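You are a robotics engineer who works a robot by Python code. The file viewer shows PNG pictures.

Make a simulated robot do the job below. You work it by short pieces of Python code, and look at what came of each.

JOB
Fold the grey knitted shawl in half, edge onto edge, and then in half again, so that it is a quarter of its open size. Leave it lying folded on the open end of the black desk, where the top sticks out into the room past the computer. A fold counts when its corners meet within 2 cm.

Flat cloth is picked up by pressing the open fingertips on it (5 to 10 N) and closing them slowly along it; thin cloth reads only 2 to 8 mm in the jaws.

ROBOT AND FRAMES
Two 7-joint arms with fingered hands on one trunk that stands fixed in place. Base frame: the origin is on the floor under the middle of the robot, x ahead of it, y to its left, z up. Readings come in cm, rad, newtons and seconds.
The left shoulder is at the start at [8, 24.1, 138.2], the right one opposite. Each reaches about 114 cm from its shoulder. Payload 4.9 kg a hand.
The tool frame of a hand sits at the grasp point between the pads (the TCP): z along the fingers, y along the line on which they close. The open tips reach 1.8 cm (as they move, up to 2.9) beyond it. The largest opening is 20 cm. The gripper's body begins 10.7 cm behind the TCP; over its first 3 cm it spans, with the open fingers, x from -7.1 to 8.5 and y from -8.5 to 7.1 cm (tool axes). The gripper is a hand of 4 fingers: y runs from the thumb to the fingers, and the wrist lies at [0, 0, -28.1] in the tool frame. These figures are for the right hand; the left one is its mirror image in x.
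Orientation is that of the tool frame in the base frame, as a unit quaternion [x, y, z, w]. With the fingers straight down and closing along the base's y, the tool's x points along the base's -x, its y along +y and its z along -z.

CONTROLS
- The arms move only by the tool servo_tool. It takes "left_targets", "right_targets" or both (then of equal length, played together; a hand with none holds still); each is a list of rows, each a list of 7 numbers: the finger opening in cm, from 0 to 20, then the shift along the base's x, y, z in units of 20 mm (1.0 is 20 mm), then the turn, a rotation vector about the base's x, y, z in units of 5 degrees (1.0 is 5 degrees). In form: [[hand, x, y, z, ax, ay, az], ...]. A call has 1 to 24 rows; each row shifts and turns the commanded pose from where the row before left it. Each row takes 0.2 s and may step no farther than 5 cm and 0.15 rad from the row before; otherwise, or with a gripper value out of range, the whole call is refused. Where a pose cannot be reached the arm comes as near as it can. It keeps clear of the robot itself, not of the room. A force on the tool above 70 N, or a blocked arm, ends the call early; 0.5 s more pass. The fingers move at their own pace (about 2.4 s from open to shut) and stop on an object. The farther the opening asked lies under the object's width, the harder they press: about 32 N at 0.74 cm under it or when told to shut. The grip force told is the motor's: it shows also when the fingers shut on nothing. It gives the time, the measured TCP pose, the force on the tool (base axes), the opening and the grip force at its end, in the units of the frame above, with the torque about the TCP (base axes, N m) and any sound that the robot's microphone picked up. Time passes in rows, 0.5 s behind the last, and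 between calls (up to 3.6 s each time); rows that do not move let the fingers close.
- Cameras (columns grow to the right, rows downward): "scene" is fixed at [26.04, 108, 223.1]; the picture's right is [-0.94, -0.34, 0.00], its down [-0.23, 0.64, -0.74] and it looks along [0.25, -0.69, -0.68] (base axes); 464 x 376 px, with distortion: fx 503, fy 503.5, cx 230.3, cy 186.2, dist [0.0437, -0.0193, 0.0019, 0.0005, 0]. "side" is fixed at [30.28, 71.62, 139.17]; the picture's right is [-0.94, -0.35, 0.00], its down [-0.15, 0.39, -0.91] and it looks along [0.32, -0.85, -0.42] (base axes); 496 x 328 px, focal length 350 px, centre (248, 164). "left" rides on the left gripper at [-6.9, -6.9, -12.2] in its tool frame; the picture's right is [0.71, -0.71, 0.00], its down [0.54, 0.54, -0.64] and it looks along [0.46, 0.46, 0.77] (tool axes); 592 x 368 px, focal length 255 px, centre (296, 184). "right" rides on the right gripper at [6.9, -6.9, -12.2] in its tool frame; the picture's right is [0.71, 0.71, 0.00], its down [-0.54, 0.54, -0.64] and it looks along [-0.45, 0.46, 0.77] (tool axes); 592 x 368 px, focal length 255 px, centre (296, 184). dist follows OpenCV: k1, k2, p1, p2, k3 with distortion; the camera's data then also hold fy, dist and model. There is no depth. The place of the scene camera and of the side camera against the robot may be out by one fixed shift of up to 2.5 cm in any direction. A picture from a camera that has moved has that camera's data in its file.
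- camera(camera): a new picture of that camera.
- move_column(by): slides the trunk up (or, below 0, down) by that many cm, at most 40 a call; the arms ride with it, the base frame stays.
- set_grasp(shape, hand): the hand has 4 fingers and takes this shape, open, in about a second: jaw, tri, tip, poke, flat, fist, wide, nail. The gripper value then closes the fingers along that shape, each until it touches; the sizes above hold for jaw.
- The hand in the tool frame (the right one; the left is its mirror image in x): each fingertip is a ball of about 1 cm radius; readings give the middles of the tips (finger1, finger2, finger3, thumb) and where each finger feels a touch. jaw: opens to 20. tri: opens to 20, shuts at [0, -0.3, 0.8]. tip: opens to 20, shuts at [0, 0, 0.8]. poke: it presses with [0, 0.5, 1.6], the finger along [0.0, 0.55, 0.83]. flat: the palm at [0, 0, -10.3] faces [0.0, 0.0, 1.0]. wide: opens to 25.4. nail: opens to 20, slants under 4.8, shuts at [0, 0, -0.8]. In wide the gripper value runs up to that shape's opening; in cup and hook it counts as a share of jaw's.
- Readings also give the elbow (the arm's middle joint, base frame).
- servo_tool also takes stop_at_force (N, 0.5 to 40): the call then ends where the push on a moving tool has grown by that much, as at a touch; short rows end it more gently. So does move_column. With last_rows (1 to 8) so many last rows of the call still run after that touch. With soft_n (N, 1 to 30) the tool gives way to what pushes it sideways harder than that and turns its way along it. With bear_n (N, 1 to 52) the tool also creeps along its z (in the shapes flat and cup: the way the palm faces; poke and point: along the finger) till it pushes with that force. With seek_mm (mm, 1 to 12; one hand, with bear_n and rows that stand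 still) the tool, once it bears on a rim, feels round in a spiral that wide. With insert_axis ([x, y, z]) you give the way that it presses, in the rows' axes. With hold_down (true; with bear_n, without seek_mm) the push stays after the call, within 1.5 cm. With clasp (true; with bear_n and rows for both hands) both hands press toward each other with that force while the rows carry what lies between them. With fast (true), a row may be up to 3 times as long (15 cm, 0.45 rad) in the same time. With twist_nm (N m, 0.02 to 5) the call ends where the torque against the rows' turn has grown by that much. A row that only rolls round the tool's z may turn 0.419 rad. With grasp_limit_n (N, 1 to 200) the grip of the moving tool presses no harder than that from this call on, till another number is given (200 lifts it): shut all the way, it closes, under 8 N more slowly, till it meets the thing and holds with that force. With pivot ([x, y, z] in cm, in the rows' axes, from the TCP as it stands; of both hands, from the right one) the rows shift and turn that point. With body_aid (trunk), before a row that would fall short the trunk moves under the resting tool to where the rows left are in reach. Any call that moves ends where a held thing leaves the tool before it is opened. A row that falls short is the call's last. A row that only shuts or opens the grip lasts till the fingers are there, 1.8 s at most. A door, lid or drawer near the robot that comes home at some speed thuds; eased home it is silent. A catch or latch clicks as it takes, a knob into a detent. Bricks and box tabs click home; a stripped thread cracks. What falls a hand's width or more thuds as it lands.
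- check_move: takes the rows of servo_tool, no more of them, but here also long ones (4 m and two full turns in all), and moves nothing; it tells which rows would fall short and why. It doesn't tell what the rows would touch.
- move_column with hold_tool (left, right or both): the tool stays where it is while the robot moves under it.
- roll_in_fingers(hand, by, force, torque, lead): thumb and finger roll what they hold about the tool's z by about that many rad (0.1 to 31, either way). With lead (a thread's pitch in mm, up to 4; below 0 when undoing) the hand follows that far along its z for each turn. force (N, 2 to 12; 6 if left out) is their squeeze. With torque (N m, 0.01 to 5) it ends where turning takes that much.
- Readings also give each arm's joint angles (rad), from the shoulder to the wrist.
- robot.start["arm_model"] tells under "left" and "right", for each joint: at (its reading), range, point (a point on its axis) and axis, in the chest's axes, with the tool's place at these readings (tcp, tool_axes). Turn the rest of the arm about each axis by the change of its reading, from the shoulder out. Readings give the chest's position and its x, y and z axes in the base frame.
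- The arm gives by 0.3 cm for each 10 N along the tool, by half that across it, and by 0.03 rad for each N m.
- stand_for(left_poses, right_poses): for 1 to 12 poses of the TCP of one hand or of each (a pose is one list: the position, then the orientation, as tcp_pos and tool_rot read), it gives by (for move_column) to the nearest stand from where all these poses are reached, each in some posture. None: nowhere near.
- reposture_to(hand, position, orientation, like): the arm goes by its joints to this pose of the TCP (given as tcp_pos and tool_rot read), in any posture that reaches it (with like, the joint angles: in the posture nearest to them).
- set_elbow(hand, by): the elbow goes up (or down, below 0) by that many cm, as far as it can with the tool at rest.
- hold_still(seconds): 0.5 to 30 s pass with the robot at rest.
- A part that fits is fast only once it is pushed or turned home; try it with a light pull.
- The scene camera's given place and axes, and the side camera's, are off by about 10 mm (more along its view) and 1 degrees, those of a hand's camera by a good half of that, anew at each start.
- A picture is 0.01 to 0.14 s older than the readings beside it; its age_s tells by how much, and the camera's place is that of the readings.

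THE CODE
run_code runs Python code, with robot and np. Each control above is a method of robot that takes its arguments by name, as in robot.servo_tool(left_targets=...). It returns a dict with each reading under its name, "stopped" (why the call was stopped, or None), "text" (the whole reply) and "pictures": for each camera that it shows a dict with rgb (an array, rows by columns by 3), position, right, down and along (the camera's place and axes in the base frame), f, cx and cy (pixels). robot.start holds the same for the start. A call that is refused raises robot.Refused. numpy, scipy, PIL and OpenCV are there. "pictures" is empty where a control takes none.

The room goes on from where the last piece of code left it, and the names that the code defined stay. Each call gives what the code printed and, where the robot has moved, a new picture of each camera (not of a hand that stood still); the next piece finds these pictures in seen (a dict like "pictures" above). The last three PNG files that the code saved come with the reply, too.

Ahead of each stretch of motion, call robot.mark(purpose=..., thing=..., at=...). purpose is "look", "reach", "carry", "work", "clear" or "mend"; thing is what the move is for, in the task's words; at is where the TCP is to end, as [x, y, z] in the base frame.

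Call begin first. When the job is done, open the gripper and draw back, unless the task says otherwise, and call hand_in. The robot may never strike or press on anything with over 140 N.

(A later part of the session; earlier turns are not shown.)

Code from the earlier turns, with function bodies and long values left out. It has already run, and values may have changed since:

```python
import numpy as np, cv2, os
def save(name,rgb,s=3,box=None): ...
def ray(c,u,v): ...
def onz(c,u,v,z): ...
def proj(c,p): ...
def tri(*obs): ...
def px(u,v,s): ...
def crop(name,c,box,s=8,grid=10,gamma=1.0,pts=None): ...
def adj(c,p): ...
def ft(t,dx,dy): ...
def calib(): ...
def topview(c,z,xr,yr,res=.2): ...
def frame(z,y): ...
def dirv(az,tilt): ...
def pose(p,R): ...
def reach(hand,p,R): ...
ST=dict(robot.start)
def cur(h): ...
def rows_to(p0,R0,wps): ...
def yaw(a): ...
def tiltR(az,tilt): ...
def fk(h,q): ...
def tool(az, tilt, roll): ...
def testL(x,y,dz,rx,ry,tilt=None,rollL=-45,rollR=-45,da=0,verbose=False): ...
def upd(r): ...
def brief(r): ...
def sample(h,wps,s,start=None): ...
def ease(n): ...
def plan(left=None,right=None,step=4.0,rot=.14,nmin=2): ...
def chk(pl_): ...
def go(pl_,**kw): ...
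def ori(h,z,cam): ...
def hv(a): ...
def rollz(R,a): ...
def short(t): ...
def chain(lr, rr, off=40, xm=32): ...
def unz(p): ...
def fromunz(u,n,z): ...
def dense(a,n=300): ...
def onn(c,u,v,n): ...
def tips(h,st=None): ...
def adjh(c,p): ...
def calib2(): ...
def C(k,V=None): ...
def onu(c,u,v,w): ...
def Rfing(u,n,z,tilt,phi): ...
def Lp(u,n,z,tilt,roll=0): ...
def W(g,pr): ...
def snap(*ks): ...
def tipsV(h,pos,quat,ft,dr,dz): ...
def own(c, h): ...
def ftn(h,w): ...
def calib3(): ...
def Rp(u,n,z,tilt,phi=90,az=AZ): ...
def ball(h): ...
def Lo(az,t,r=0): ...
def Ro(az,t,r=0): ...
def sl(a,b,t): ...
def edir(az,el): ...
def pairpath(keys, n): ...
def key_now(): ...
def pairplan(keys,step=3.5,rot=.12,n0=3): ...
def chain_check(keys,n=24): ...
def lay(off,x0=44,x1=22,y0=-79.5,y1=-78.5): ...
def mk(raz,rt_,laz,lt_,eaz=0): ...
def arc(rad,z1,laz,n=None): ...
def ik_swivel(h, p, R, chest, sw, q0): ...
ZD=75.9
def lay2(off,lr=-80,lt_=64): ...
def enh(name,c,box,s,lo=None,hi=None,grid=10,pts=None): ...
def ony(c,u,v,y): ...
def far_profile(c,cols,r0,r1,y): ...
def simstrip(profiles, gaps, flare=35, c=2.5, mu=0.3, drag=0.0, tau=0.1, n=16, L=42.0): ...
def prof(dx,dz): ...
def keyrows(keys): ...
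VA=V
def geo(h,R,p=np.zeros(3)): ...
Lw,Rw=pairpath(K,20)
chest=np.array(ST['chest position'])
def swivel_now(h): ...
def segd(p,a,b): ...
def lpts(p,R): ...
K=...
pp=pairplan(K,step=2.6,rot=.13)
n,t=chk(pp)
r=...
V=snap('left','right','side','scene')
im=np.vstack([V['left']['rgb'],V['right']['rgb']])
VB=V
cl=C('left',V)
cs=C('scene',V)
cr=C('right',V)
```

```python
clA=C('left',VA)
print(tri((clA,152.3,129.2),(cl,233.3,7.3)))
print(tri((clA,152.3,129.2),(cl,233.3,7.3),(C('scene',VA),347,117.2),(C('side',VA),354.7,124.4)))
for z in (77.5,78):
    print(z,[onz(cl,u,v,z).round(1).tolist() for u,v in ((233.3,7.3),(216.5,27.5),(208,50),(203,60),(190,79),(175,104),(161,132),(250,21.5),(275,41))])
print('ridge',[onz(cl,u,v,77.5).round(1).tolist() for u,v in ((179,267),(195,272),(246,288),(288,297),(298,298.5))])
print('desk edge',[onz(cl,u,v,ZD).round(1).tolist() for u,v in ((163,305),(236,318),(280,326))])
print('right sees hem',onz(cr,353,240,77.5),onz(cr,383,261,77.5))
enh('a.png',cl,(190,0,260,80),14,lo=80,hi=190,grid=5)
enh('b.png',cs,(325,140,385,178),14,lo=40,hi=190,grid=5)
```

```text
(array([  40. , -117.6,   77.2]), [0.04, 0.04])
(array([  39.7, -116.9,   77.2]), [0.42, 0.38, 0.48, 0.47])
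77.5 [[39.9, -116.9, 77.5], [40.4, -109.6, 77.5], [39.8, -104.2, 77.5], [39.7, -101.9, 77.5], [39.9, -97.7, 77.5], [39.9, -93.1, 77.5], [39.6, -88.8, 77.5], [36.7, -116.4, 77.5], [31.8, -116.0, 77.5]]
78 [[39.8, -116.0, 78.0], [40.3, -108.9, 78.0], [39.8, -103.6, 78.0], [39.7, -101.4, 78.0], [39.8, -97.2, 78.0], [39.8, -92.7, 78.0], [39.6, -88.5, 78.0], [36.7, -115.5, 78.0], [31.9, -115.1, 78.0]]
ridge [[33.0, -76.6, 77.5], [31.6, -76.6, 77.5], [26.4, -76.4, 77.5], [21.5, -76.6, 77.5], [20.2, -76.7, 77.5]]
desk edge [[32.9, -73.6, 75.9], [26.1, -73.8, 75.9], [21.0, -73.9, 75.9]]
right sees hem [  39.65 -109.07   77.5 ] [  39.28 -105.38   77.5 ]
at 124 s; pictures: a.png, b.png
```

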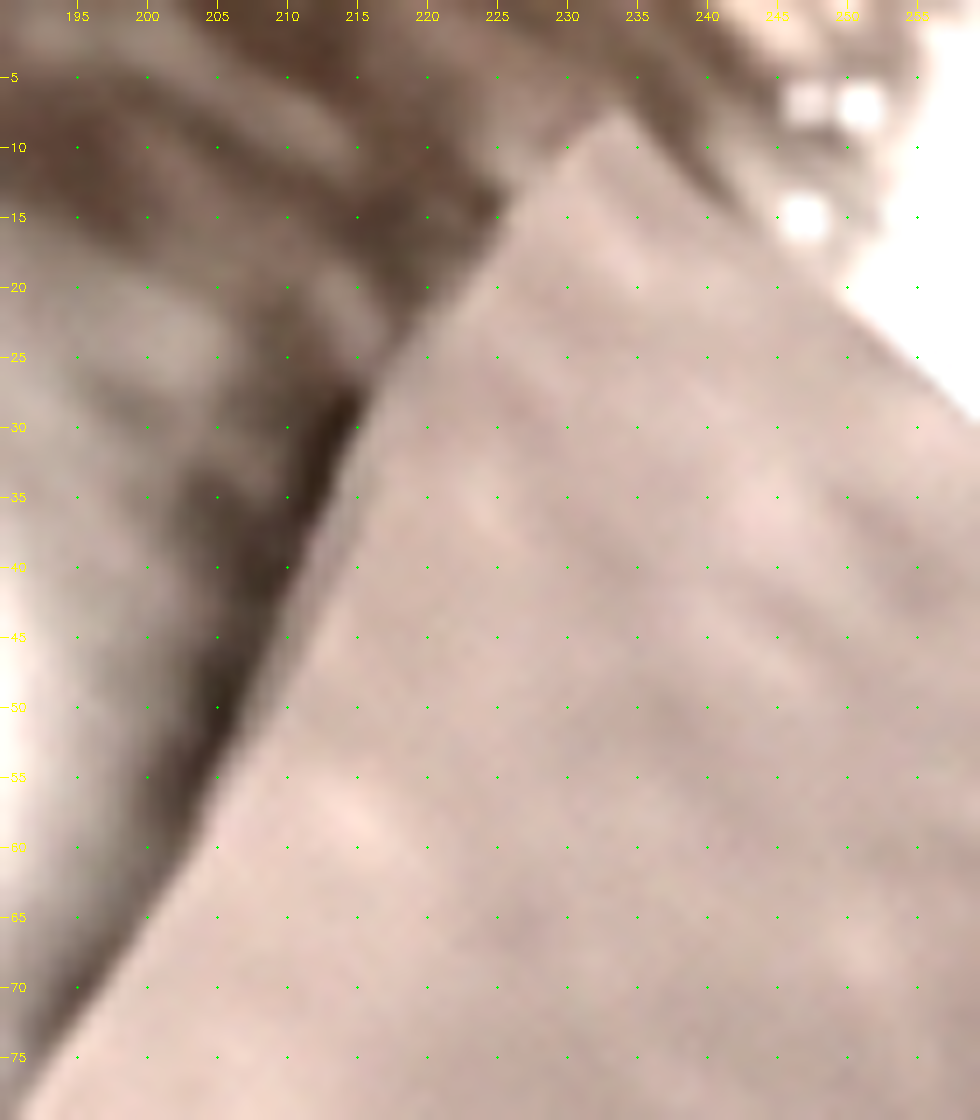

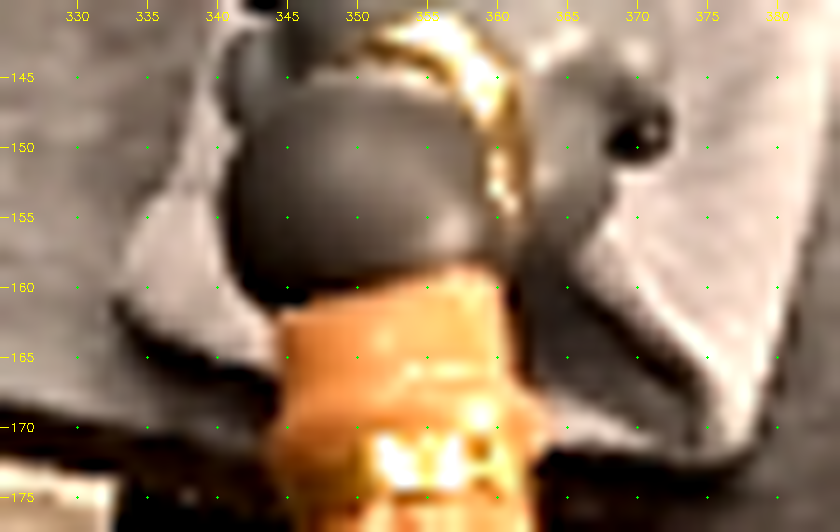

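```python
robot.mark(purpose='work',thing='grey knitted shawl',at=[35.4,-81.0,84.0])
r=upd(robot.set_elbow(hand='right',by=13));brief(r)
K=[key_now(),
 ([33.6,-81.9,87.0],271.6,-1,31.2,Lo(-89,67,-47),Ro(-112,48,-51)),
 ([35.4,-81.9,83.6],271.8,-2,31.3,Lo(-86,64,-56),Ro(-117,50,-63))]
pp=pairplan(K,step=2.2,rot=.13)
n,t=chk(pp);print(n,short(t))
if t.startswith('every row'):
    r=go(pp);print(key_now()[:4],swivel_now('right'),ball('right'))
V=snap('left','right','side','scene')
enh('a.png',C('scene',V),(300,70,430,190),7)
im=np.vstack([V['left']['rgb'],V['right']['rgb']]);save('c.png',im,1.8)
```

```text
stopped: None t 125.6
left [30.4, -80.86, 91.11] F [0.2, -0.8, 0.1] w 0.0 grip 17.8 q [-1.354, 1.189, 0.195, 0.869, 0.325, -0.906, 2.461] elb [18.06, -17.9, 85.61]
right [31.44, -112.05, 91.48] F [0.7, 1.1, 0.1] w 0.0 grip 17.8 q [1.775, 1.812, -1.609, 1.236, 1.038, -1.408, -1.625] elb [3.29, -67.43, 109.16]
trunk travel left (down, up): [-0.4, 83.6] | chest position: [0.09, -0.62, 98.64]
7 every row is in reach
stopped: None t 127.6
left [35.28, -81.05, 84.1] F [-0.5, -0.7, 0.7] w 0.0 grip 18.0 q [-1.363, 1.208, 0.298, 0.733, 0.12, -0.853, 2.902] elb [18.3, -17.84, 86.64]
right [36.5, -112.56, 83.14] F [-0.6, 1.2, 0.1] w 0.0 grip 17.5 q [1.548, 1.738, -1.801, 1.042, 0.946, -1.45, -1.843] elb [12.92, -68.39, 105.27]
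left joints allow a turn about the tool's z of: [6.283, 0.0] | right joints allow a turn about the tool's z of: [4.887, -1.222] | trunk travel left (down, up): [-0.4, 83.6] | chest position: [0.19, -0.53, 98.77]
(array([ 35.34, -81.89,  83.7 ]), np.float64(271.51558311209556), np.float64(-2.1047206994372822), np.float64(31.3407614165667)) -73.05560239753139 [  36.17 -113.19   82.55]
at 128 s; pictures: scene, right, left, side, a.png, c.png
```

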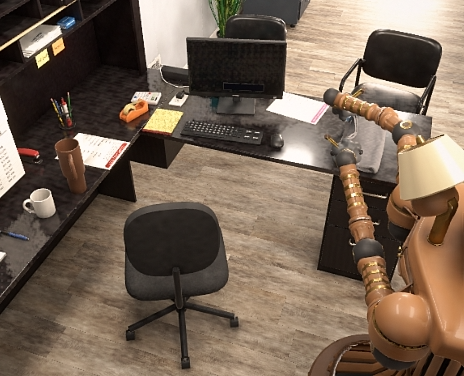

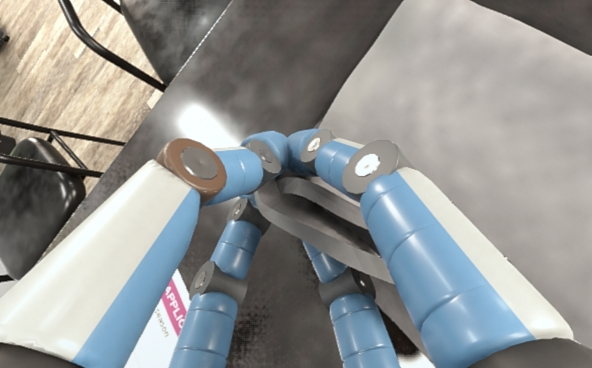

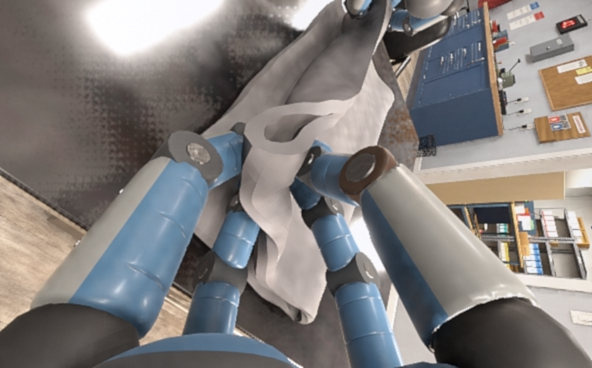

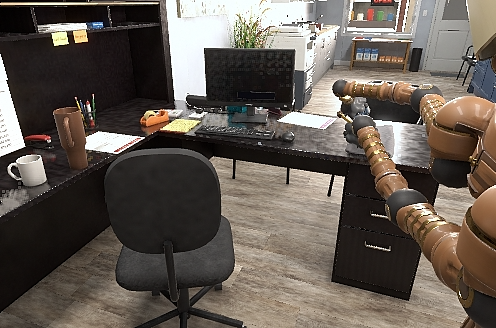

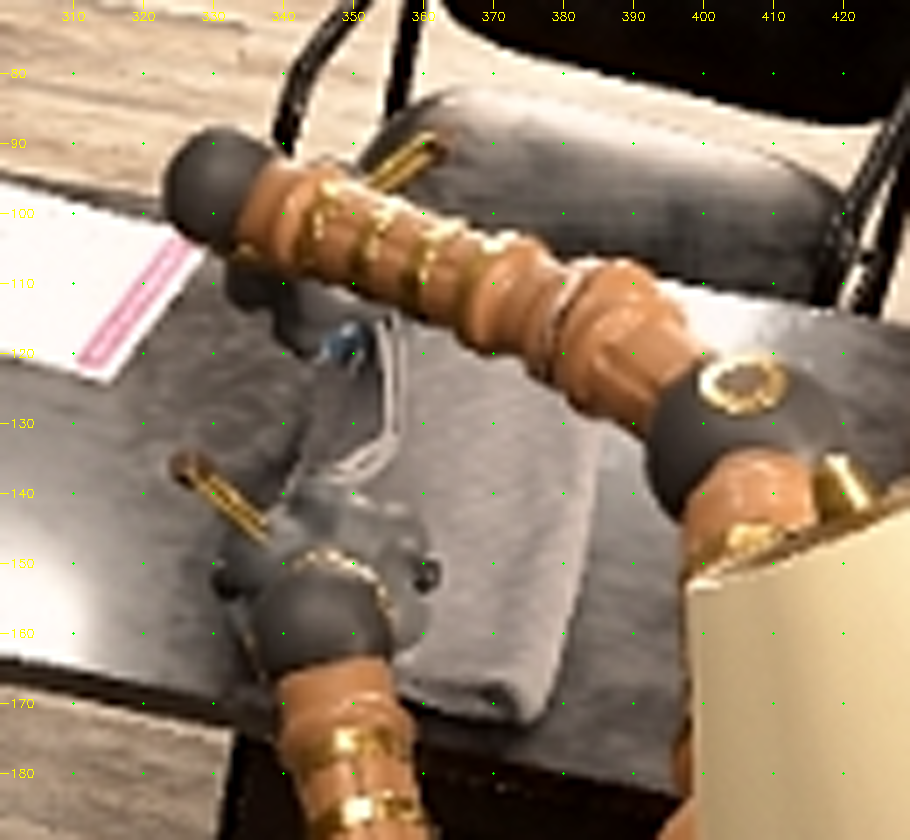

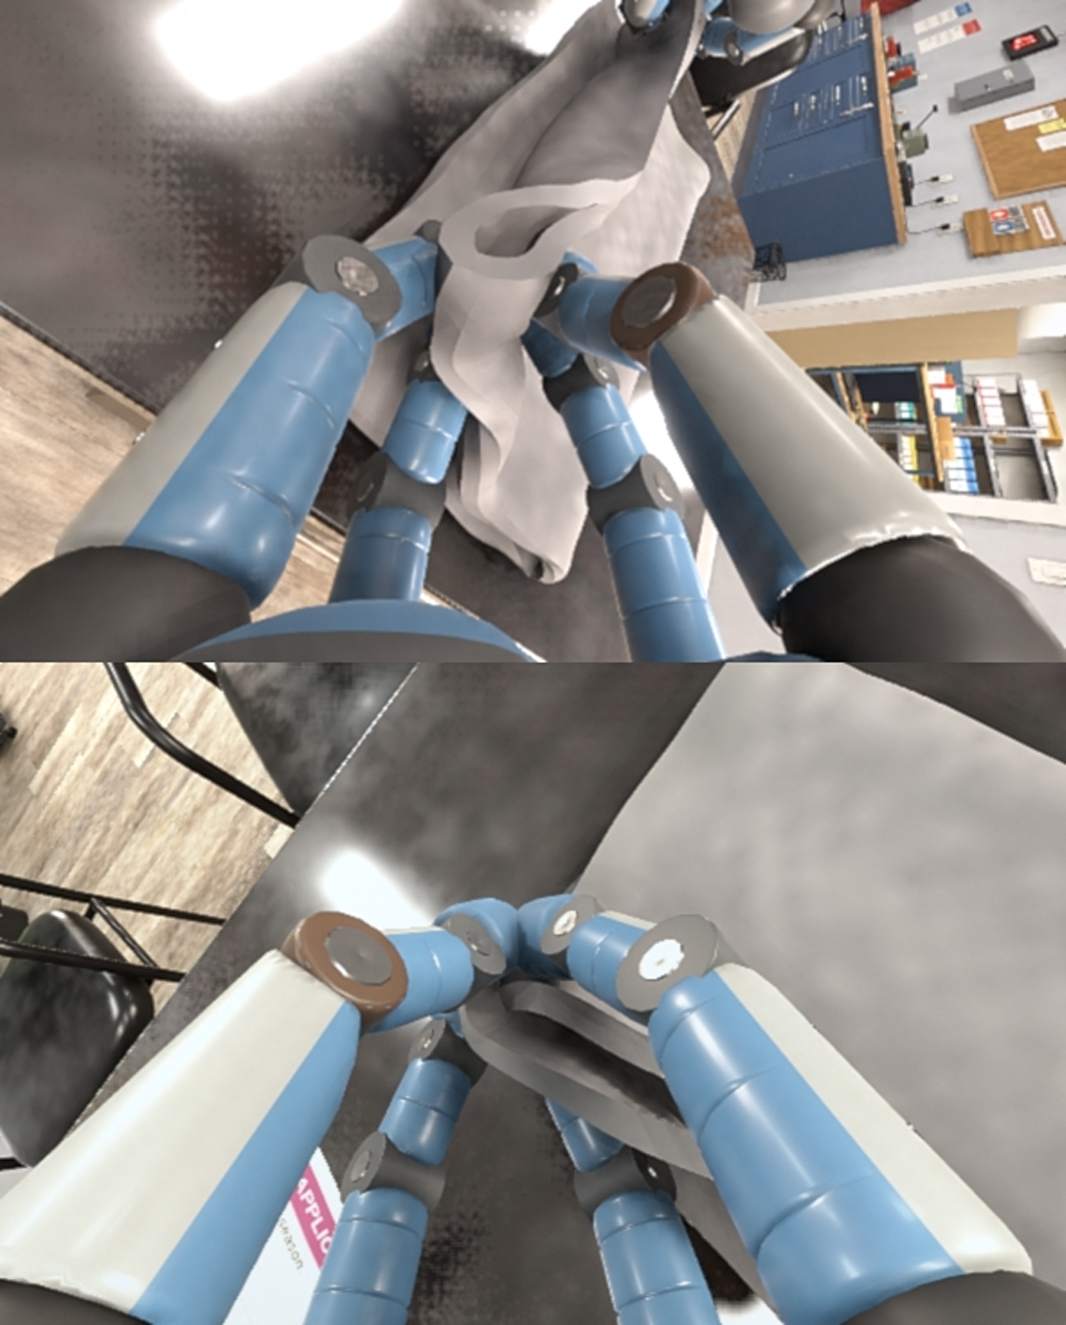

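```python
VC=V
cl=C('left',V);cs=C('scene',V);cd=C('side',V);cr=C('right',V)
print(cl['position'],cr['position'])
enh('a.png',cl,(190,0,420,170),5,lo=40,hi=230)
enh('b.png',cs,(330,108,392,178),14,lo=40,hi=190,grid=5)
enh('c.png',cd,(335,95,425,170),11,lo=40,hi=220,grid=5)
```

```text
[ 42.75 -71.61  94.48] [  34.38 -107.51   96.6 ]
at 128 s; pictures: a.png, b.png, c.png
```

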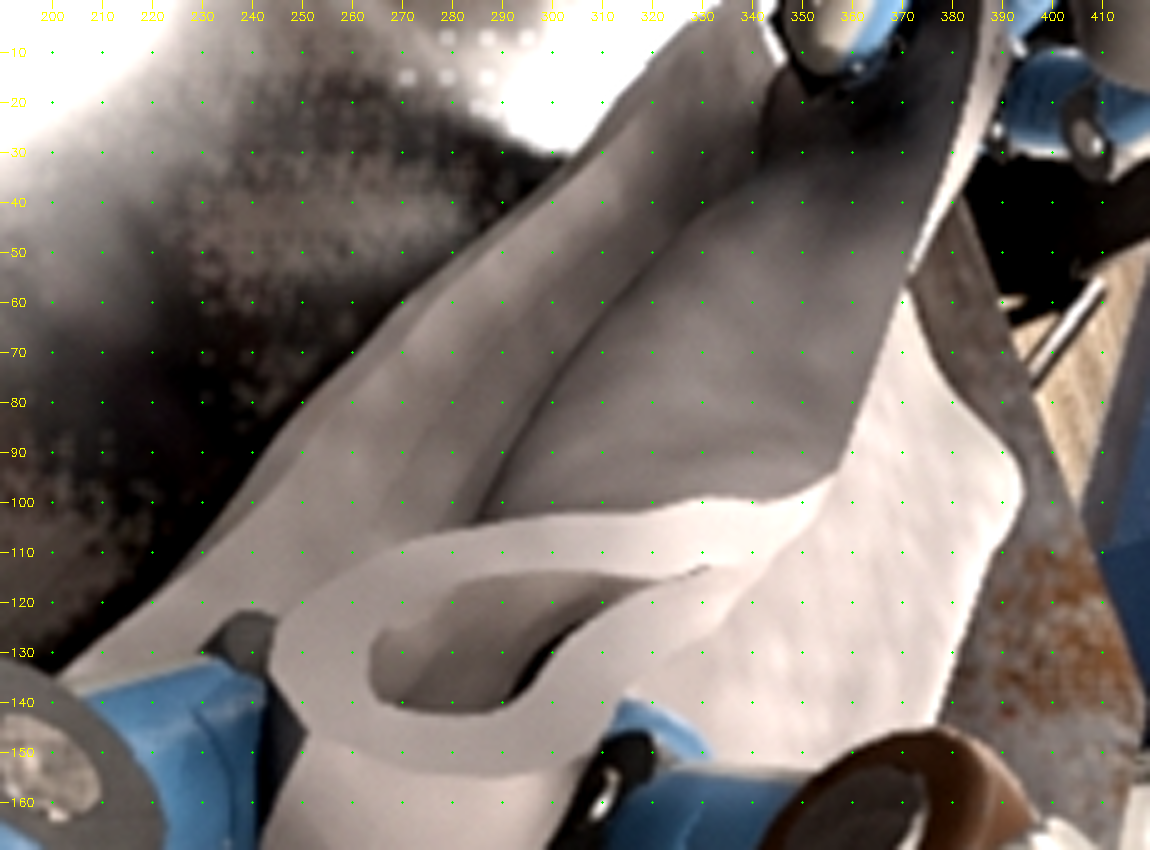

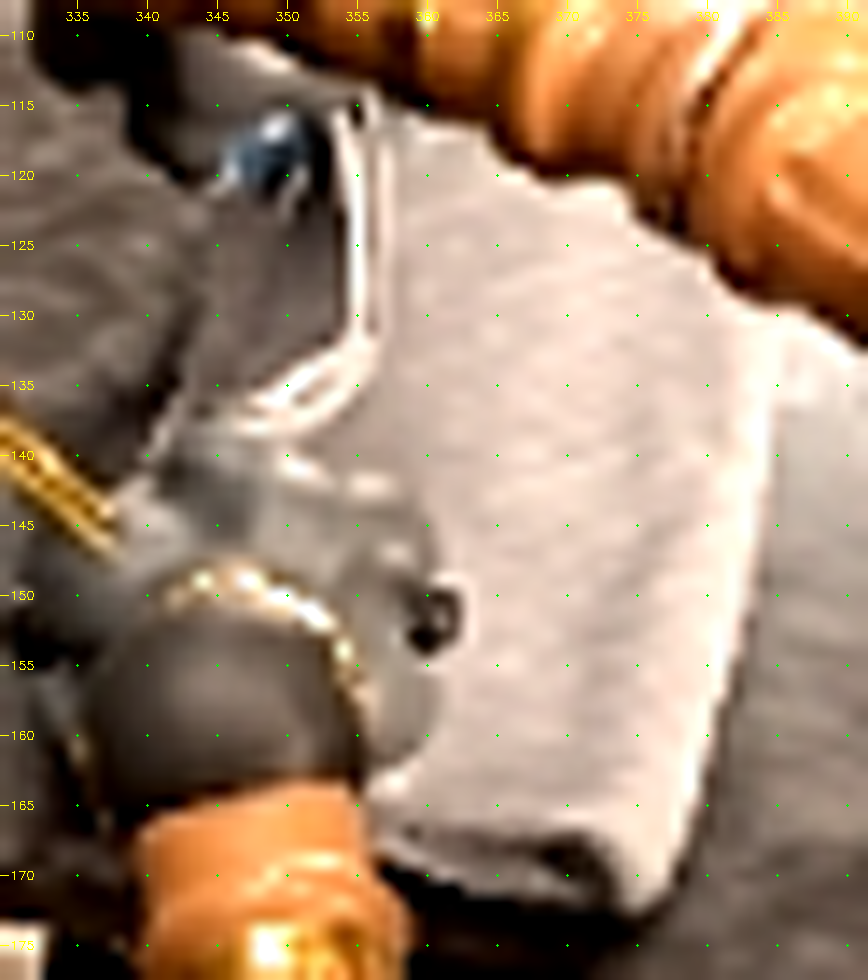

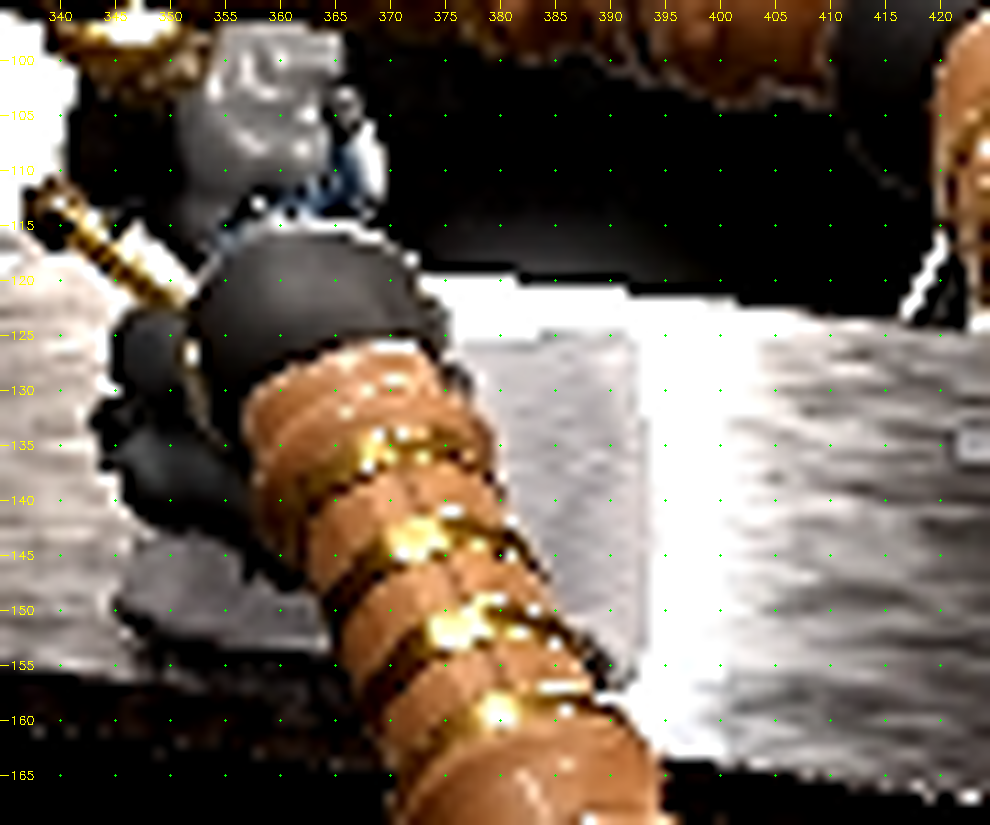

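```python
print('kink of edge',tri((cl,356,95),(cs,355.3,132)))
print('loop tip',tri((cl,246,132),(cs,345,137.5)))
print('crease scene',[onz(cs,u,v,78.3).round(1).tolist() for u,v in ((385,131),(384,145),(381,160),(377.5,170.5))])
print('crease side',[onz(cd,u,v,78.5).round(1).tolist() for u,v in ((392.5,126),(393,140),(393.3,152))])
print('crease far end',tri((cl,394,96),(cd,392.3,125.3)))
print('crease right cam',[onz(cr,u,v,79).round(1).tolist() for u,v in ((470,1),(530,27),(591,56))])
print('far edge right cam',[onz(cr,u,v,79).round(1).tolist() for u,v in ((402,1),(360,55),(335,92),(318,124))])
print('hem left cam',[onz(cl,u,v,77).round(1).tolist() for u,v in ((333,1),(305,29),(270,60),(245,87),(222,117),(203,133))])
print('near crease end', tri((cl,305,322),(cs,375,172)))
print('ball px',proj(cl,np.array([ball('left'),ball('right')])),proj(cs,np.array([ball('left'),ball('right')])))
```

```text
kink of edge (array([ 33.4, -94.8,  83.6]), [0.04, 0.04])
loop tip (array([ 38.5, -79.6,  87.8]), [2.48, 2.48])
crease scene [[20.2, -108.1, 78.3], [19.4, -96.4, 78.3], [19.5, -84.4, 78.3], [20.1, -76.3, 78.3]]
crease side [[20.4, -116.5, 78.5], [20.2, -94.8, 78.5], [20.2, -79.5, 78.5]]
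crease far end (array([  20.3, -120.4,   78.1]), [0.45, 0.45])
crease right cam [[20.9, -113.0, 79.0], [20.6, -109.2, 79.0], [20.6, -105.8, 79.0]]
far edge right cam [[22.8, -116.7, 79.0], [27.3, -116.4, 79.0], [30.3, -115.9, 79.0], [32.8, -115.3, 79.0]]
hem left cam [[40.2, -115.2, 77.0], [40.1, -103.9, 77.0], [40.2, -94.7, 77.0], [39.9, -89.4, 77.0], [39.5, -85.2, 77.0], [39.6, -82.8, 77.0]]
near crease end (array([ 20.8, -76.7,  77.4]), [0.42, 0.42])
ball px [[292.95 169.3 ]
 [375.72  13.39]] [[346.76 146.74]
 [354.83 112.37]]
at 128 s; pictures: none, as the robot has not moved
```

```python
crA=C('right',VA);crB=C('right',VB);clB=C('left',VB);csA=C('scene',VA);csB=C('scene',VB);cdA=C('side',VA);cdB=C('side',VB)
print('A right cam',crA['position'])
for y in (-115,-116.5):
  print(y,[ony(crA,u,v,y).round(1).tolist() for u,v in ((318,122),(332,103),(345,88),(357,83),(372,66),(385,58))])
print('A bottom silhouette',[onz(crA,u,v,77.5).round(1).tolist() for u,v in ((385,58),(410,67),(470,76),(530,84),(590,93))])
for y in (-115,-116.5):
  print('B',y,[ony(crB,u,v,y).round(1).tolist() for u,v in ((330,125),(350,107),(362,80),(375,48),(390,28))])
print('B bottom silhouette',[onz(crB,u,v,78).round(1).tolist() for u,v in ((395,28),(430,42),(490,58),(590,92))])
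print('belly',[[onz(cl,u,v,z).round(1).tolist() for z in (78.5,80,81)] for u,v in ((287,101),(300,76),(318,54),(340,35))])
print('edge',[[ony(cl,u,v,y).round(1).tolist() for y in ys] for u,v,ys in ((356,95,(-94.8,)),(365,72,(-98,-100)),(373,48,(-102,-104)),(383,20,(-106,-108)))])
print('edge scene',[ony(cs,355,v,y).round(1).tolist() for v,y in ((132,-94.8),(126,-99),(120,-103),(116,-107))])
enh('a.png',crA,(290,30,592,330),3.6,lo=40,hi=220,grid=20)
enh('b.png',cl,(185,130,345,335),5,lo=30,hi=230,grid=10)
enh('c.png',cr,(240,110,440,368),4.5,lo=20,hi=200,grid=20)
```

```text
A right cam [  11.83 -105.48  107.82]
-115 [[20.3, -115.0, 93.5], [19.4, -115.0, 91.8], [18.7, -115.0, 90.2], [18.8, -115.0, 88.3], [18.0, -115.0, 86.0], [17.8, -115.0, 83.5]]
-116.5 [[21.7, -116.5, 91.3], [20.6, -116.5, 89.3], [19.8, -116.5, 87.4], [20.0, -116.5, 85.2], [19.0, -116.5, 82.5], [18.8, -116.5, 79.7]]
A bottom silhouette [[19.3, -117.3, 77.5], [19.7, -114.4, 77.5], [19.4, -108.6, 77.5], [19.2, -104.0, 77.5], [19.0, -100.2, 77.5]]
B -115 [[29.1, -115.0, 84.1], [27.3, -115.0, 82.2], [25.0, -115.0, 82.7], [22.7, -115.0, 83.3], [21.1, -115.0, 82.7]]
B -116.5 [[29.7, -116.5, 80.9], [27.6, -116.5, 78.8], [25.0, -116.5, 79.3], [22.4, -116.5, 80.1], [20.5, -116.5, 79.3]]
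B bottom silhouette [[20.1, -116.7, 78.0], [20.1, -113.3, 78.0], [19.7, -108.7, 78.0], [19.5, -102.4, 78.0]]
belly [[[36.6, -91.6, 78.5], [37.2, -89.7, 80.0], [37.5, -88.5, 81.0]], [[37.2, -95.7, 78.5], [37.7, -93.4, 80.0], [38.1, -91.9, 81.0]], [[37.3, -101.3, 78.5], [37.8, -98.5, 80.0], [38.1, -96.6, 81.0]], [[36.6, -109.1, 78.5], [37.2, -105.6, 80.0], [37.6, -103.2, 81.0]]]
edge [[[33.4, -94.8, 83.7]], [[34.2, -98.0, 84.1], [33.5, -100.0, 83.3]], [[35.0, -102.0, 84.3], [34.5, -104.0, 83.6]], [[36.3, -106.0, 85.1], [35.9, -108.0, 84.6]]]
edge scene [[33.6, -94.8, 83.5], [34.3, -99.0, 84.0], [35.0, -103.0, 84.7], [35.5, -107.0, 84.4]]
at 128 s; pictures: a.png, b.png, c.png
```

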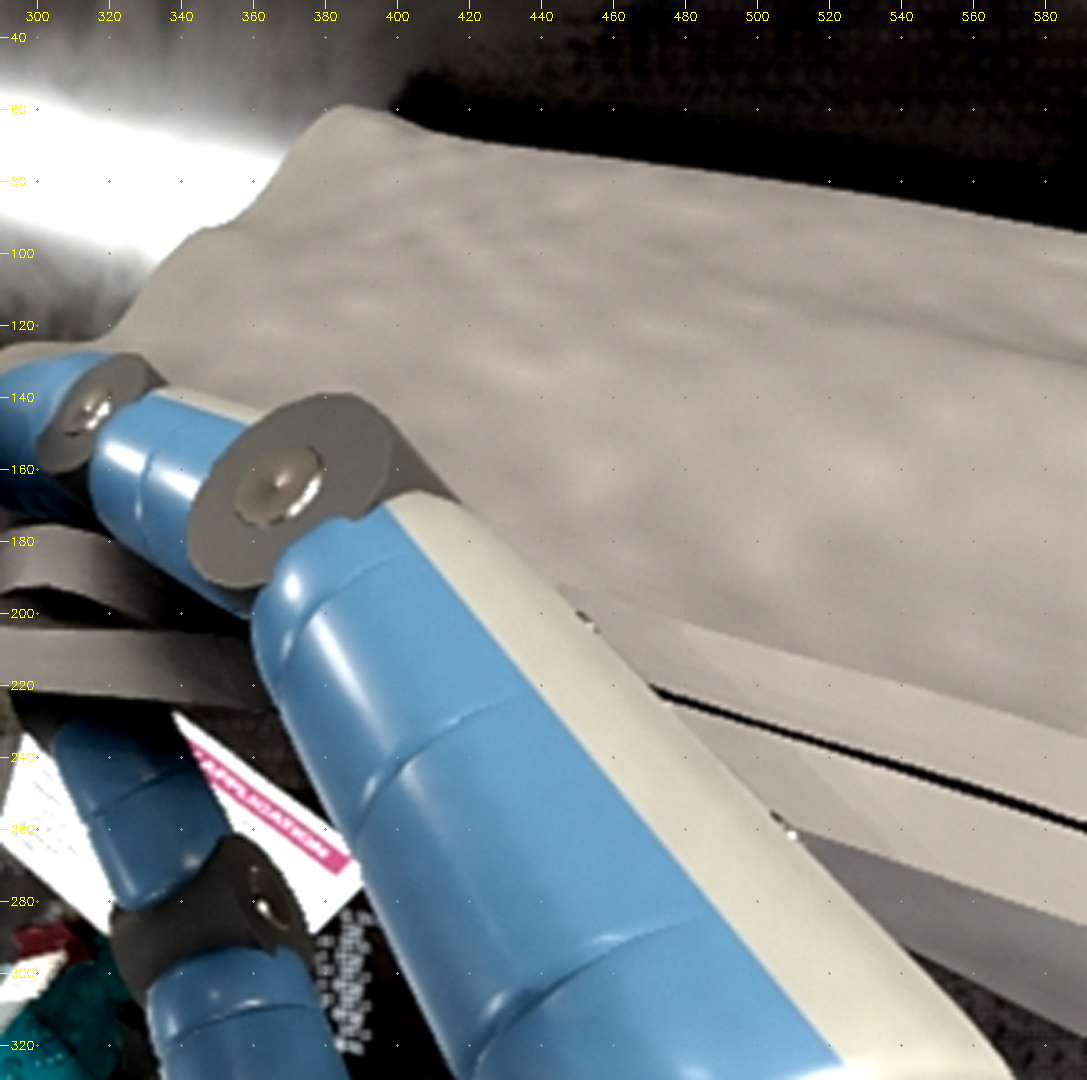

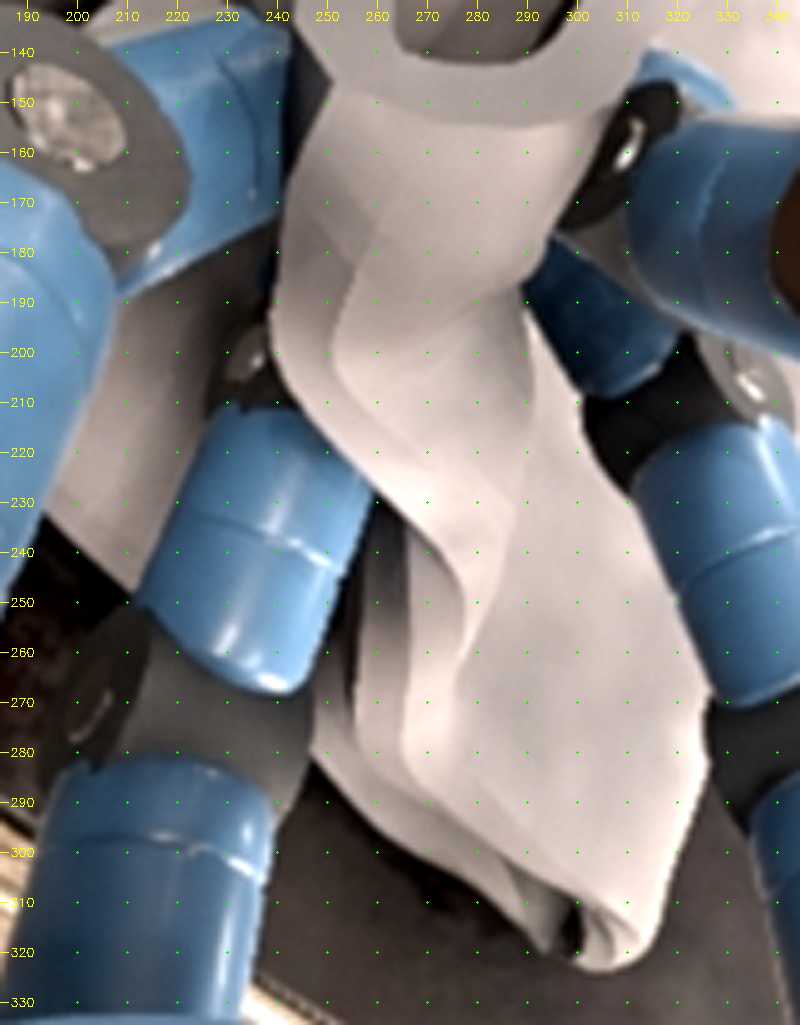

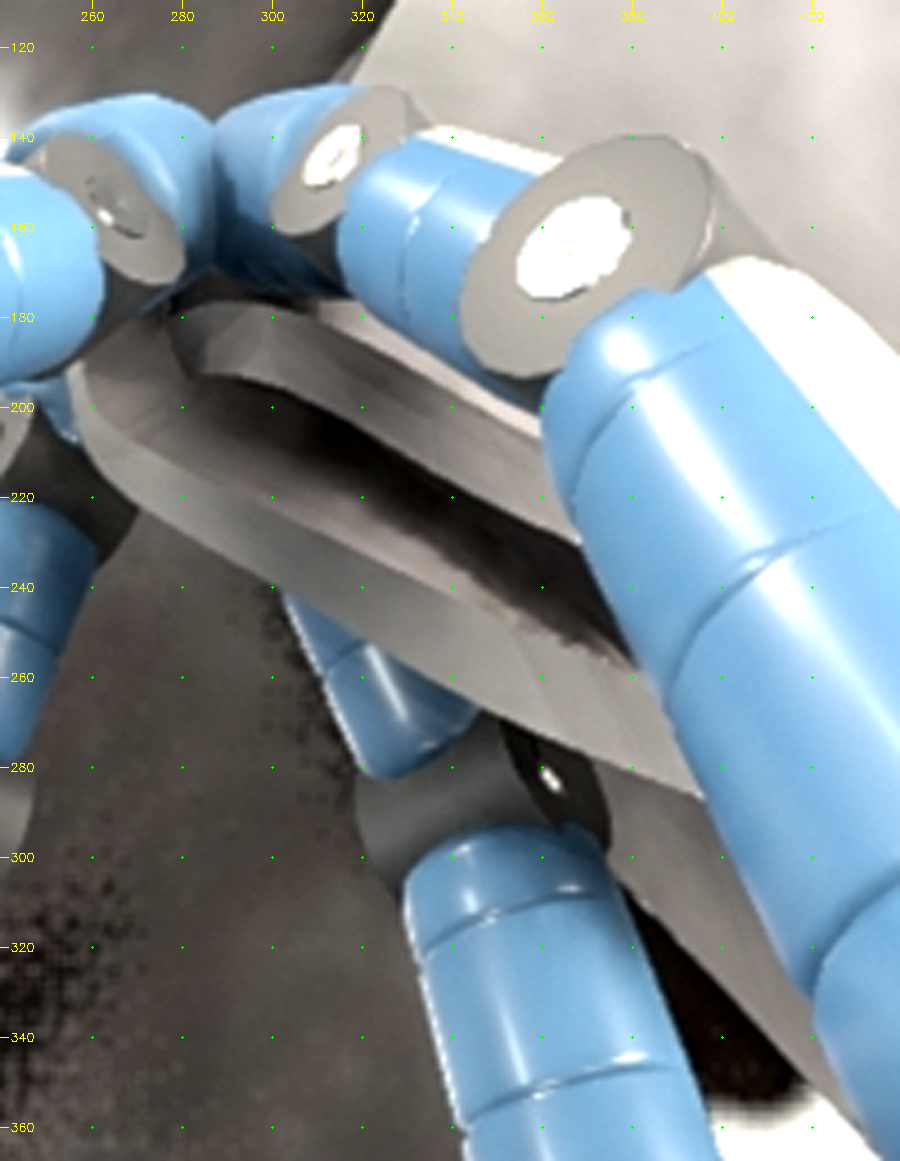

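```python
def roll_y(F,az,t):
    rs=np.arange(-90,90,.5);v=[abs(F(az,t,r).apply(np.array([1,-1,0])/2**.5)[1]) for r in rs];return rs[int(np.argmin(v))]
for az,t in((-105,45),(-112,47),(-118,48),(-125,50)):
    r_=roll_y(Ro,az,t);print(az,t,r_,Ro(az,t,r_).apply(np.array([1,-1,0])/2**.5).round(2))
chest=np.array(ST['chest position'])
def clear(K,sws,n=12):
    Lw,Rw=pairpath(K,n)
    for sw in sws:
        q=np.array(ST['right_joint angles']);print('sw',sw)
        for i in list(range(0,n,3))+[n-1]:
            q,e,pts=ik_swivel('right',Rw[i][1],Rw[i][2],chest,sw,q);a=lpts(Lw[i][1],Lw[i][2])
            print('  ',Lw[i][1].round(0),q.round(2),pts[3].round(0),{k:round(float(segd(v,pts[3],pts[5])),1) for k,v in a.items()})
KR=[key_now(),
 ([30.0,-81.8,90.5],270.8,.3,31.3,Lo(-94,71,-35),Ro(-115,48,-50)),
 ([24.0,-81.8,95.0],270.3,1.8,31.3,Lo(-101,77,-17),Ro(-117,48,-42)),
 ([17.8,-81.8,95.7],270,2.5,31.3,Lo(-109,79,-10),Ro(-122,49,-42))]
clear(KR,(-73,-55,-110))
print(chain_check(KR,16))
```

```text
-105 45 -21.0 [-0.97 -0.    0.25]
-112 47 -30.5 [-0.93  0.    0.37]
-118 48 -38.5 [-0.89 -0.    0.46]
-125 50 -47.5 [-0.83 -0.    0.56]
sw -73
   [ 35. -81.  85.] [ 1.54  1.74 -1.82  1.02  0.97 -1.44 -1.83] [ 13. -68. 106.] {'cam': 17.1, 'body': 18.3, 'wr': 23.9, 'kn': 18.0}
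   [ 31. -81.  90.] [ 1.66  1.84 -1.76  1.12  1.05 -1.44 -1.74] [  8. -68. 110.] {'cam': 16.6, 'body': 20.5, 'wr': 27.5, 'kn': 19.3}
   [ 25. -81.  95.] [ 1.75  1.9  -1.72  1.16  1.1  -1.46 -1.65] [  4. -67. 113.] {'cam': 15.4, 'body': 21.3, 'wr': 29.3, 'kn': 19.5}
   [ 20. -81.  96.] [ 1.83  1.92 -1.7   1.2   1.1  -1.49 -1.61] [  0. -66. 114.] {'cam': 14.4, 'body': 21.5, 'wr': 30.1, 'kn': 19.4}
   [ 18. -81.  96.] [ 1.86  1.92 -1.7   1.21  1.09 -1.5  -1.6 ] [ -1. -66. 114.] {'cam': 14.0, 'body': 21.4, 'wr': 30.2, 'kn': 19.3}
sw -55
   [ 35. -81.  85.] [ 1.48  1.88 -2.11  1.02  1.23 -1.3  -1.76] [ 15. -67. 111.] {'cam': 17.3, 'body': 19.7, 'wr': 24.0, 'kn': 19.6}
   [ 31. -81.  90.] [ 1.6   1.99 -2.05  1.12  1.3  -1.28 -1.67] [ 10. -66. 115.] {'cam': 16.8, 'body': 21.8, 'wr': 27.5, 'kn': 21.0}
   [ 25. -81.  95.] [ 1.7   2.06 -2.01  1.16  1.35 -1.3  -1.59] [  6. -65. 119.] {'cam': 15.6, 'body': 22.7, 'wr': 29.3, 'kn': 21.4}
   [ 20. -81.  96.] [ 1.78  2.09 -1.99  1.2   1.34 -1.32 -1.55] [  3. -64. 120.] {'cam': 14.8, 'body': 23.0, 'wr': 30.2, 'kn': 21.5}
   [ 18. -81.  96.] [ 1.81  2.09 -1.98  1.21  1.34 -1.32 -1.54] [  2. -64. 120.] {'cam': 14.5, 'body': 23.0, 'wr': 30.3, 'kn': 21.5}
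sw -110
   [ 35. -81.  85.] [ 1.53  1.44 -1.25  1.02  0.42 -1.65 -2.08] [ 13. -69.  95.] {'cam': 15.4, 'body': 14.1, 'wr': 22.4, 'kn': 13.2}
   [ 31. -81.  90.] [ 1.63  1.51 -1.21  1.12  0.51 -1.69 -1.98] [  9. -69.  98.] {'cam': 15.1, 'body': 16.3, 'wr': 25.9, 'kn': 14.2}
   [ 25. -81.  95.] [ 1.71  1.57 -1.17  1.16  0.56 -1.73 -1.9 ] [  5. -69. 101.] {'cam': 14.0, 'body': 16.9, 'wr': 27.6, 'kn': 14.0}
   [ 20. -81.  96.] [ 1.78  1.58 -1.16  1.2   0.55 -1.77 -1.87] [  2. -69. 101.] {'cam': 12.9, 'body': 16.7, 'wr': 28.1, 'kn': 13.3}
   [ 18. -81.  96.] [ 1.81  1.58 -1.16  1.21  0.55 -1.77 -1.86] [  1. -69. 101.] {'cam': 12.5, 'body': 16.5, 'wr': 28.2, 'kn': 12.9}
every row is in reach
at 131 s; pictures: scene, side
```

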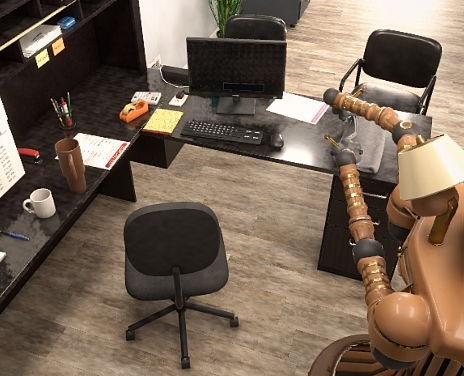

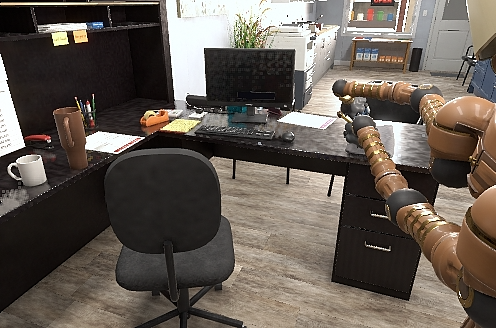

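```python
KR=[key_now(),
 ([30.0,-81.8,90.3],270.8,.3,31.3,Lo(-94,71,-35),Ro(-116,49,-52)),
 ([24.0,-81.8,94.7],270.3,1.8,31.3,Lo(-101,77,-17),Ro(-119,49,-45)),
 ([17.8,-81.8,95.5],270,2.5,31.3,Lo(-109,79,-10),Ro(-124,50,-46))]
pp=pairplan(KR,step=3.0,rot=.13)
n,t=chk(pp);print(n,short(t))
robot.mark(purpose='mend',thing='grey knitted shawl',at=[18.0,-81.0,95.7])
if t.startswith('every row'):
    r=go(pp);print(key_now()[:4],swivel_now('right'),ball('right'))
V=snap('left','right','side','scene')
enh('a.png',C('scene',V),(300,70,430,190),7)
im=np.vstack([V['left']['rgb'],V['right']['rgb']]);save('c.png',im,1.8)
```

```text
13 every row is in reach
stopped: None t 138.2
left [18.16, -81.03, 95.8] F [0.0, 0.9, -0.5] w 0.0 grip 17.8 q [-1.382, 1.166, 0.115, 0.922, 0.684, -0.922, 1.831] elb [16.64, -17.74, 84.97]
right [18.36, -112.45, 97.58] F [0.6, -0.1, -0.1] w 0.0 grip 17.9 q [1.862, 1.909, -1.656, 1.22, 1.04, -1.548, -1.651] elb [-0.41, -65.96, 113.33]
left joints allow a turn about the tool's z of: [5.061, -1.047] | right joints allow a turn about the tool's z of: [4.363, -1.396] | trunk travel left (down, up): [-0.4, 83.6] | chest position: [0.2, -0.56, 98.55]
(array([ 17.86, -81.89,  95.62]), np.float64(270.1788276521082), np.float64(2.5049057310847767), np.float64(31.17847837789691)) -73.87279546684167 [  17.96 -113.04   96.98]
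at 138 s; pictures: scene, right, left, side, a.png, c.png
```

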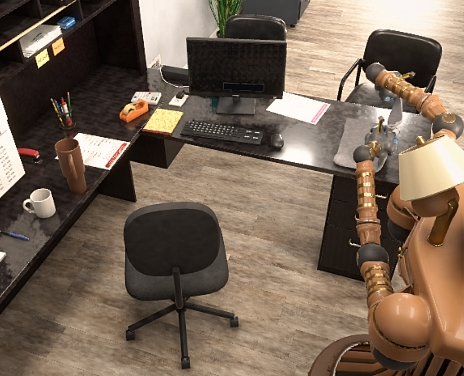

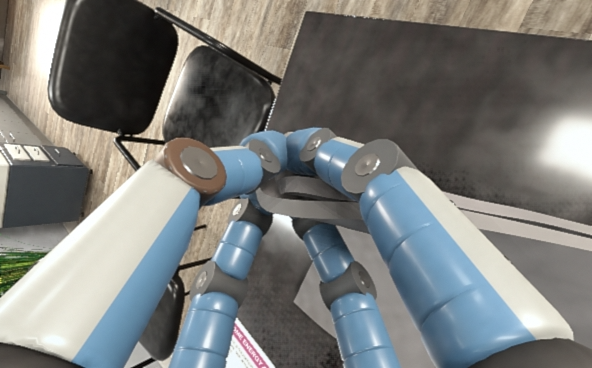

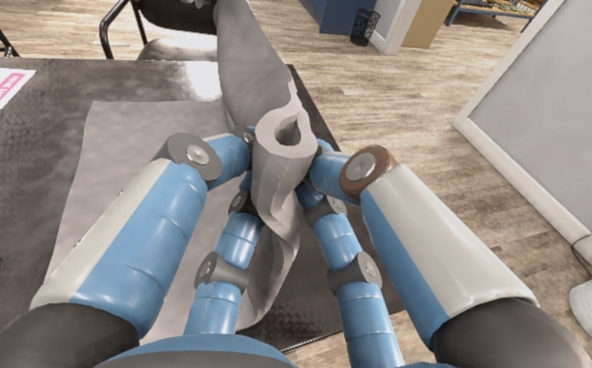

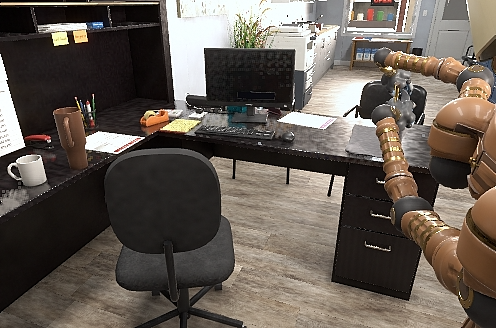

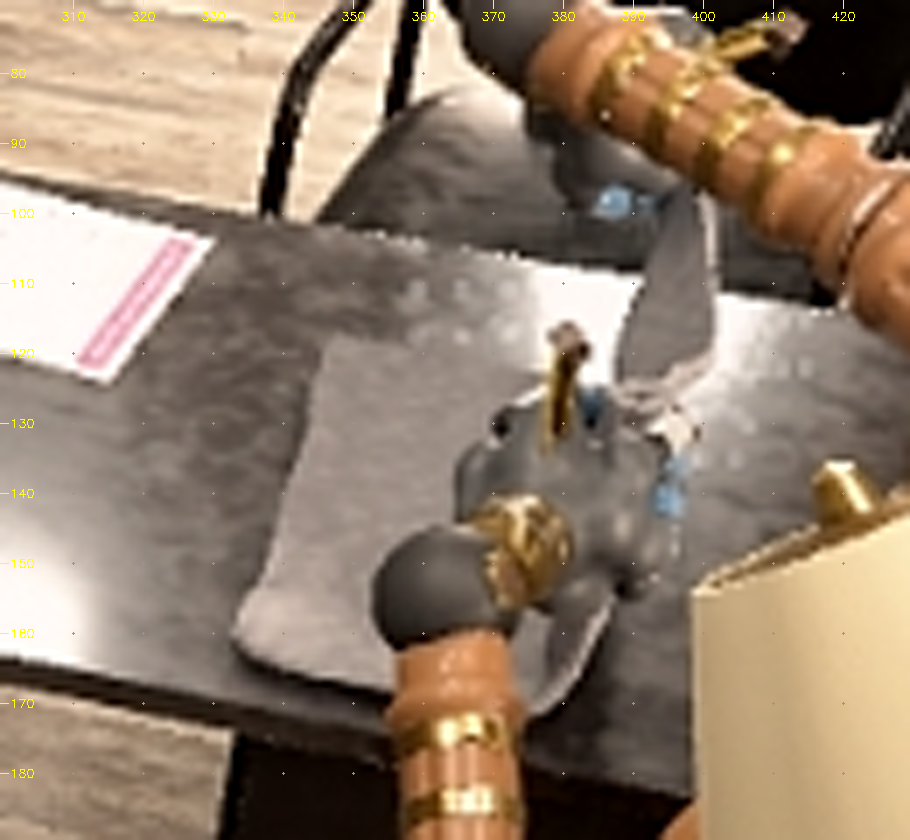

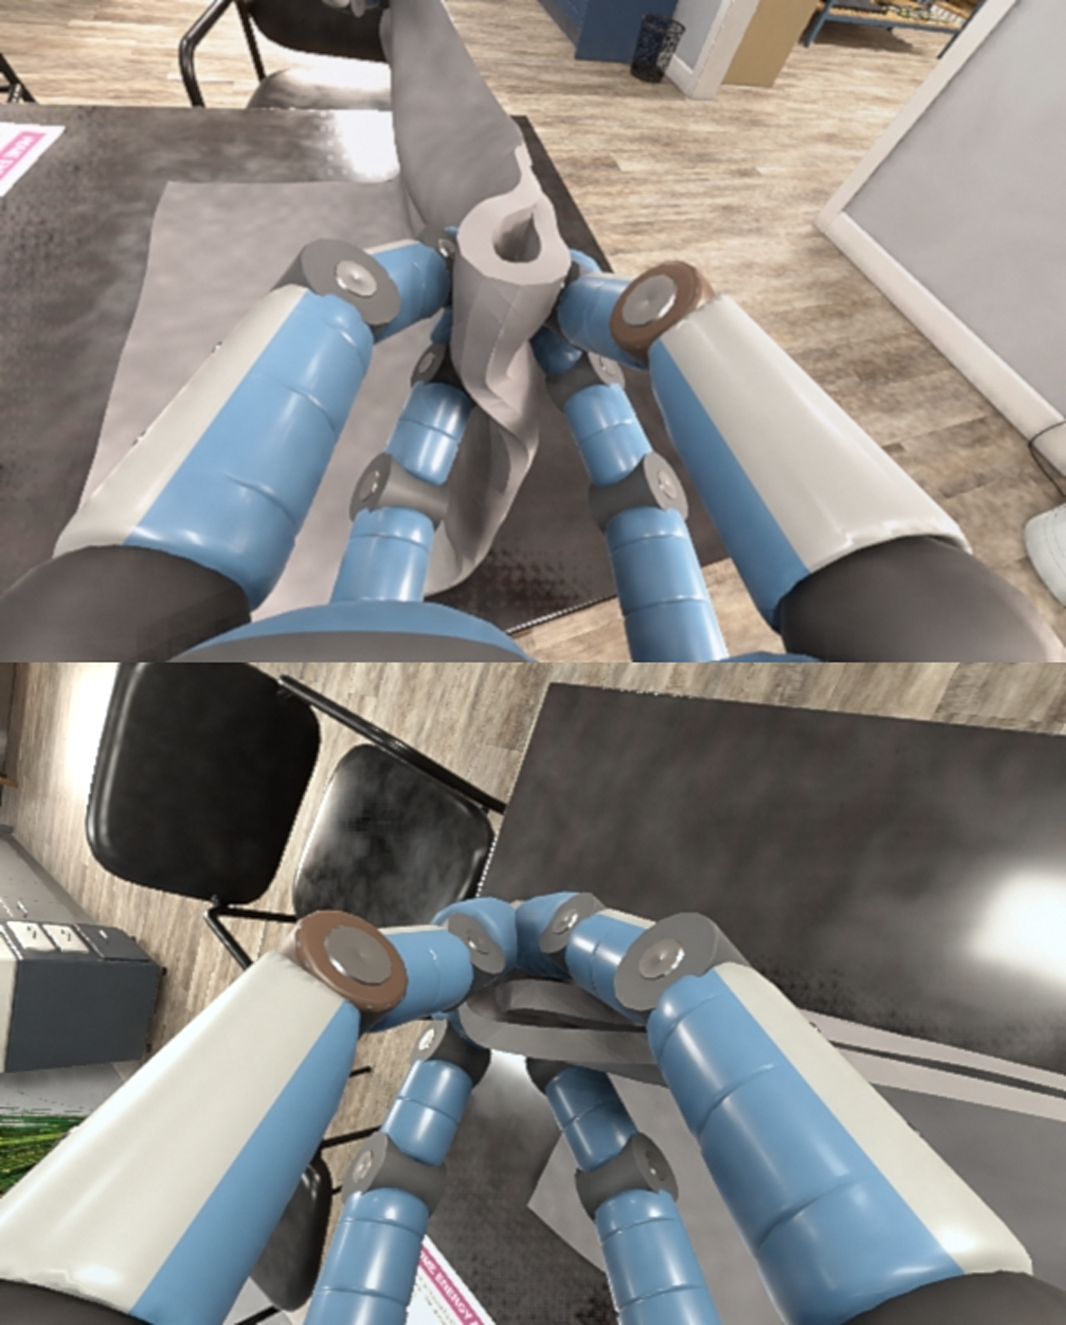

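```python
VD=V
cl=C('left',V);cs=C('scene',V);cd=C('side',V);cr=C('right',V)
print(cl['position'],cr['position'],ST['left_fingertips'],ST['right_fingertips'])
enh('a.png',cl,(70,80,260,160),6,lo=40,hi=220)
enh('b.png',cl,(200,100,340,345),4.5,lo=30,hi=230)
enh('c.png',cr,(250,165,400,350),6,lo=30,hi=190)
```

```text
[ 23.13 -71.53 107.43] [  15.43 -105.29  109.68] [[-1.68, 0.3, 0.92], [-0.63, 1.26, 0.91], [0.88, -0.1, 0.76], [0.0, -0.86, 0.94]] [[0.96, -0.17, 0.79], [-0.92, 0.95, 0.73], [-1.58, 0.14, 0.99], [-0.08, -1.13, 0.88]]
at 138 s; pictures: a.png, b.png, c.png
```

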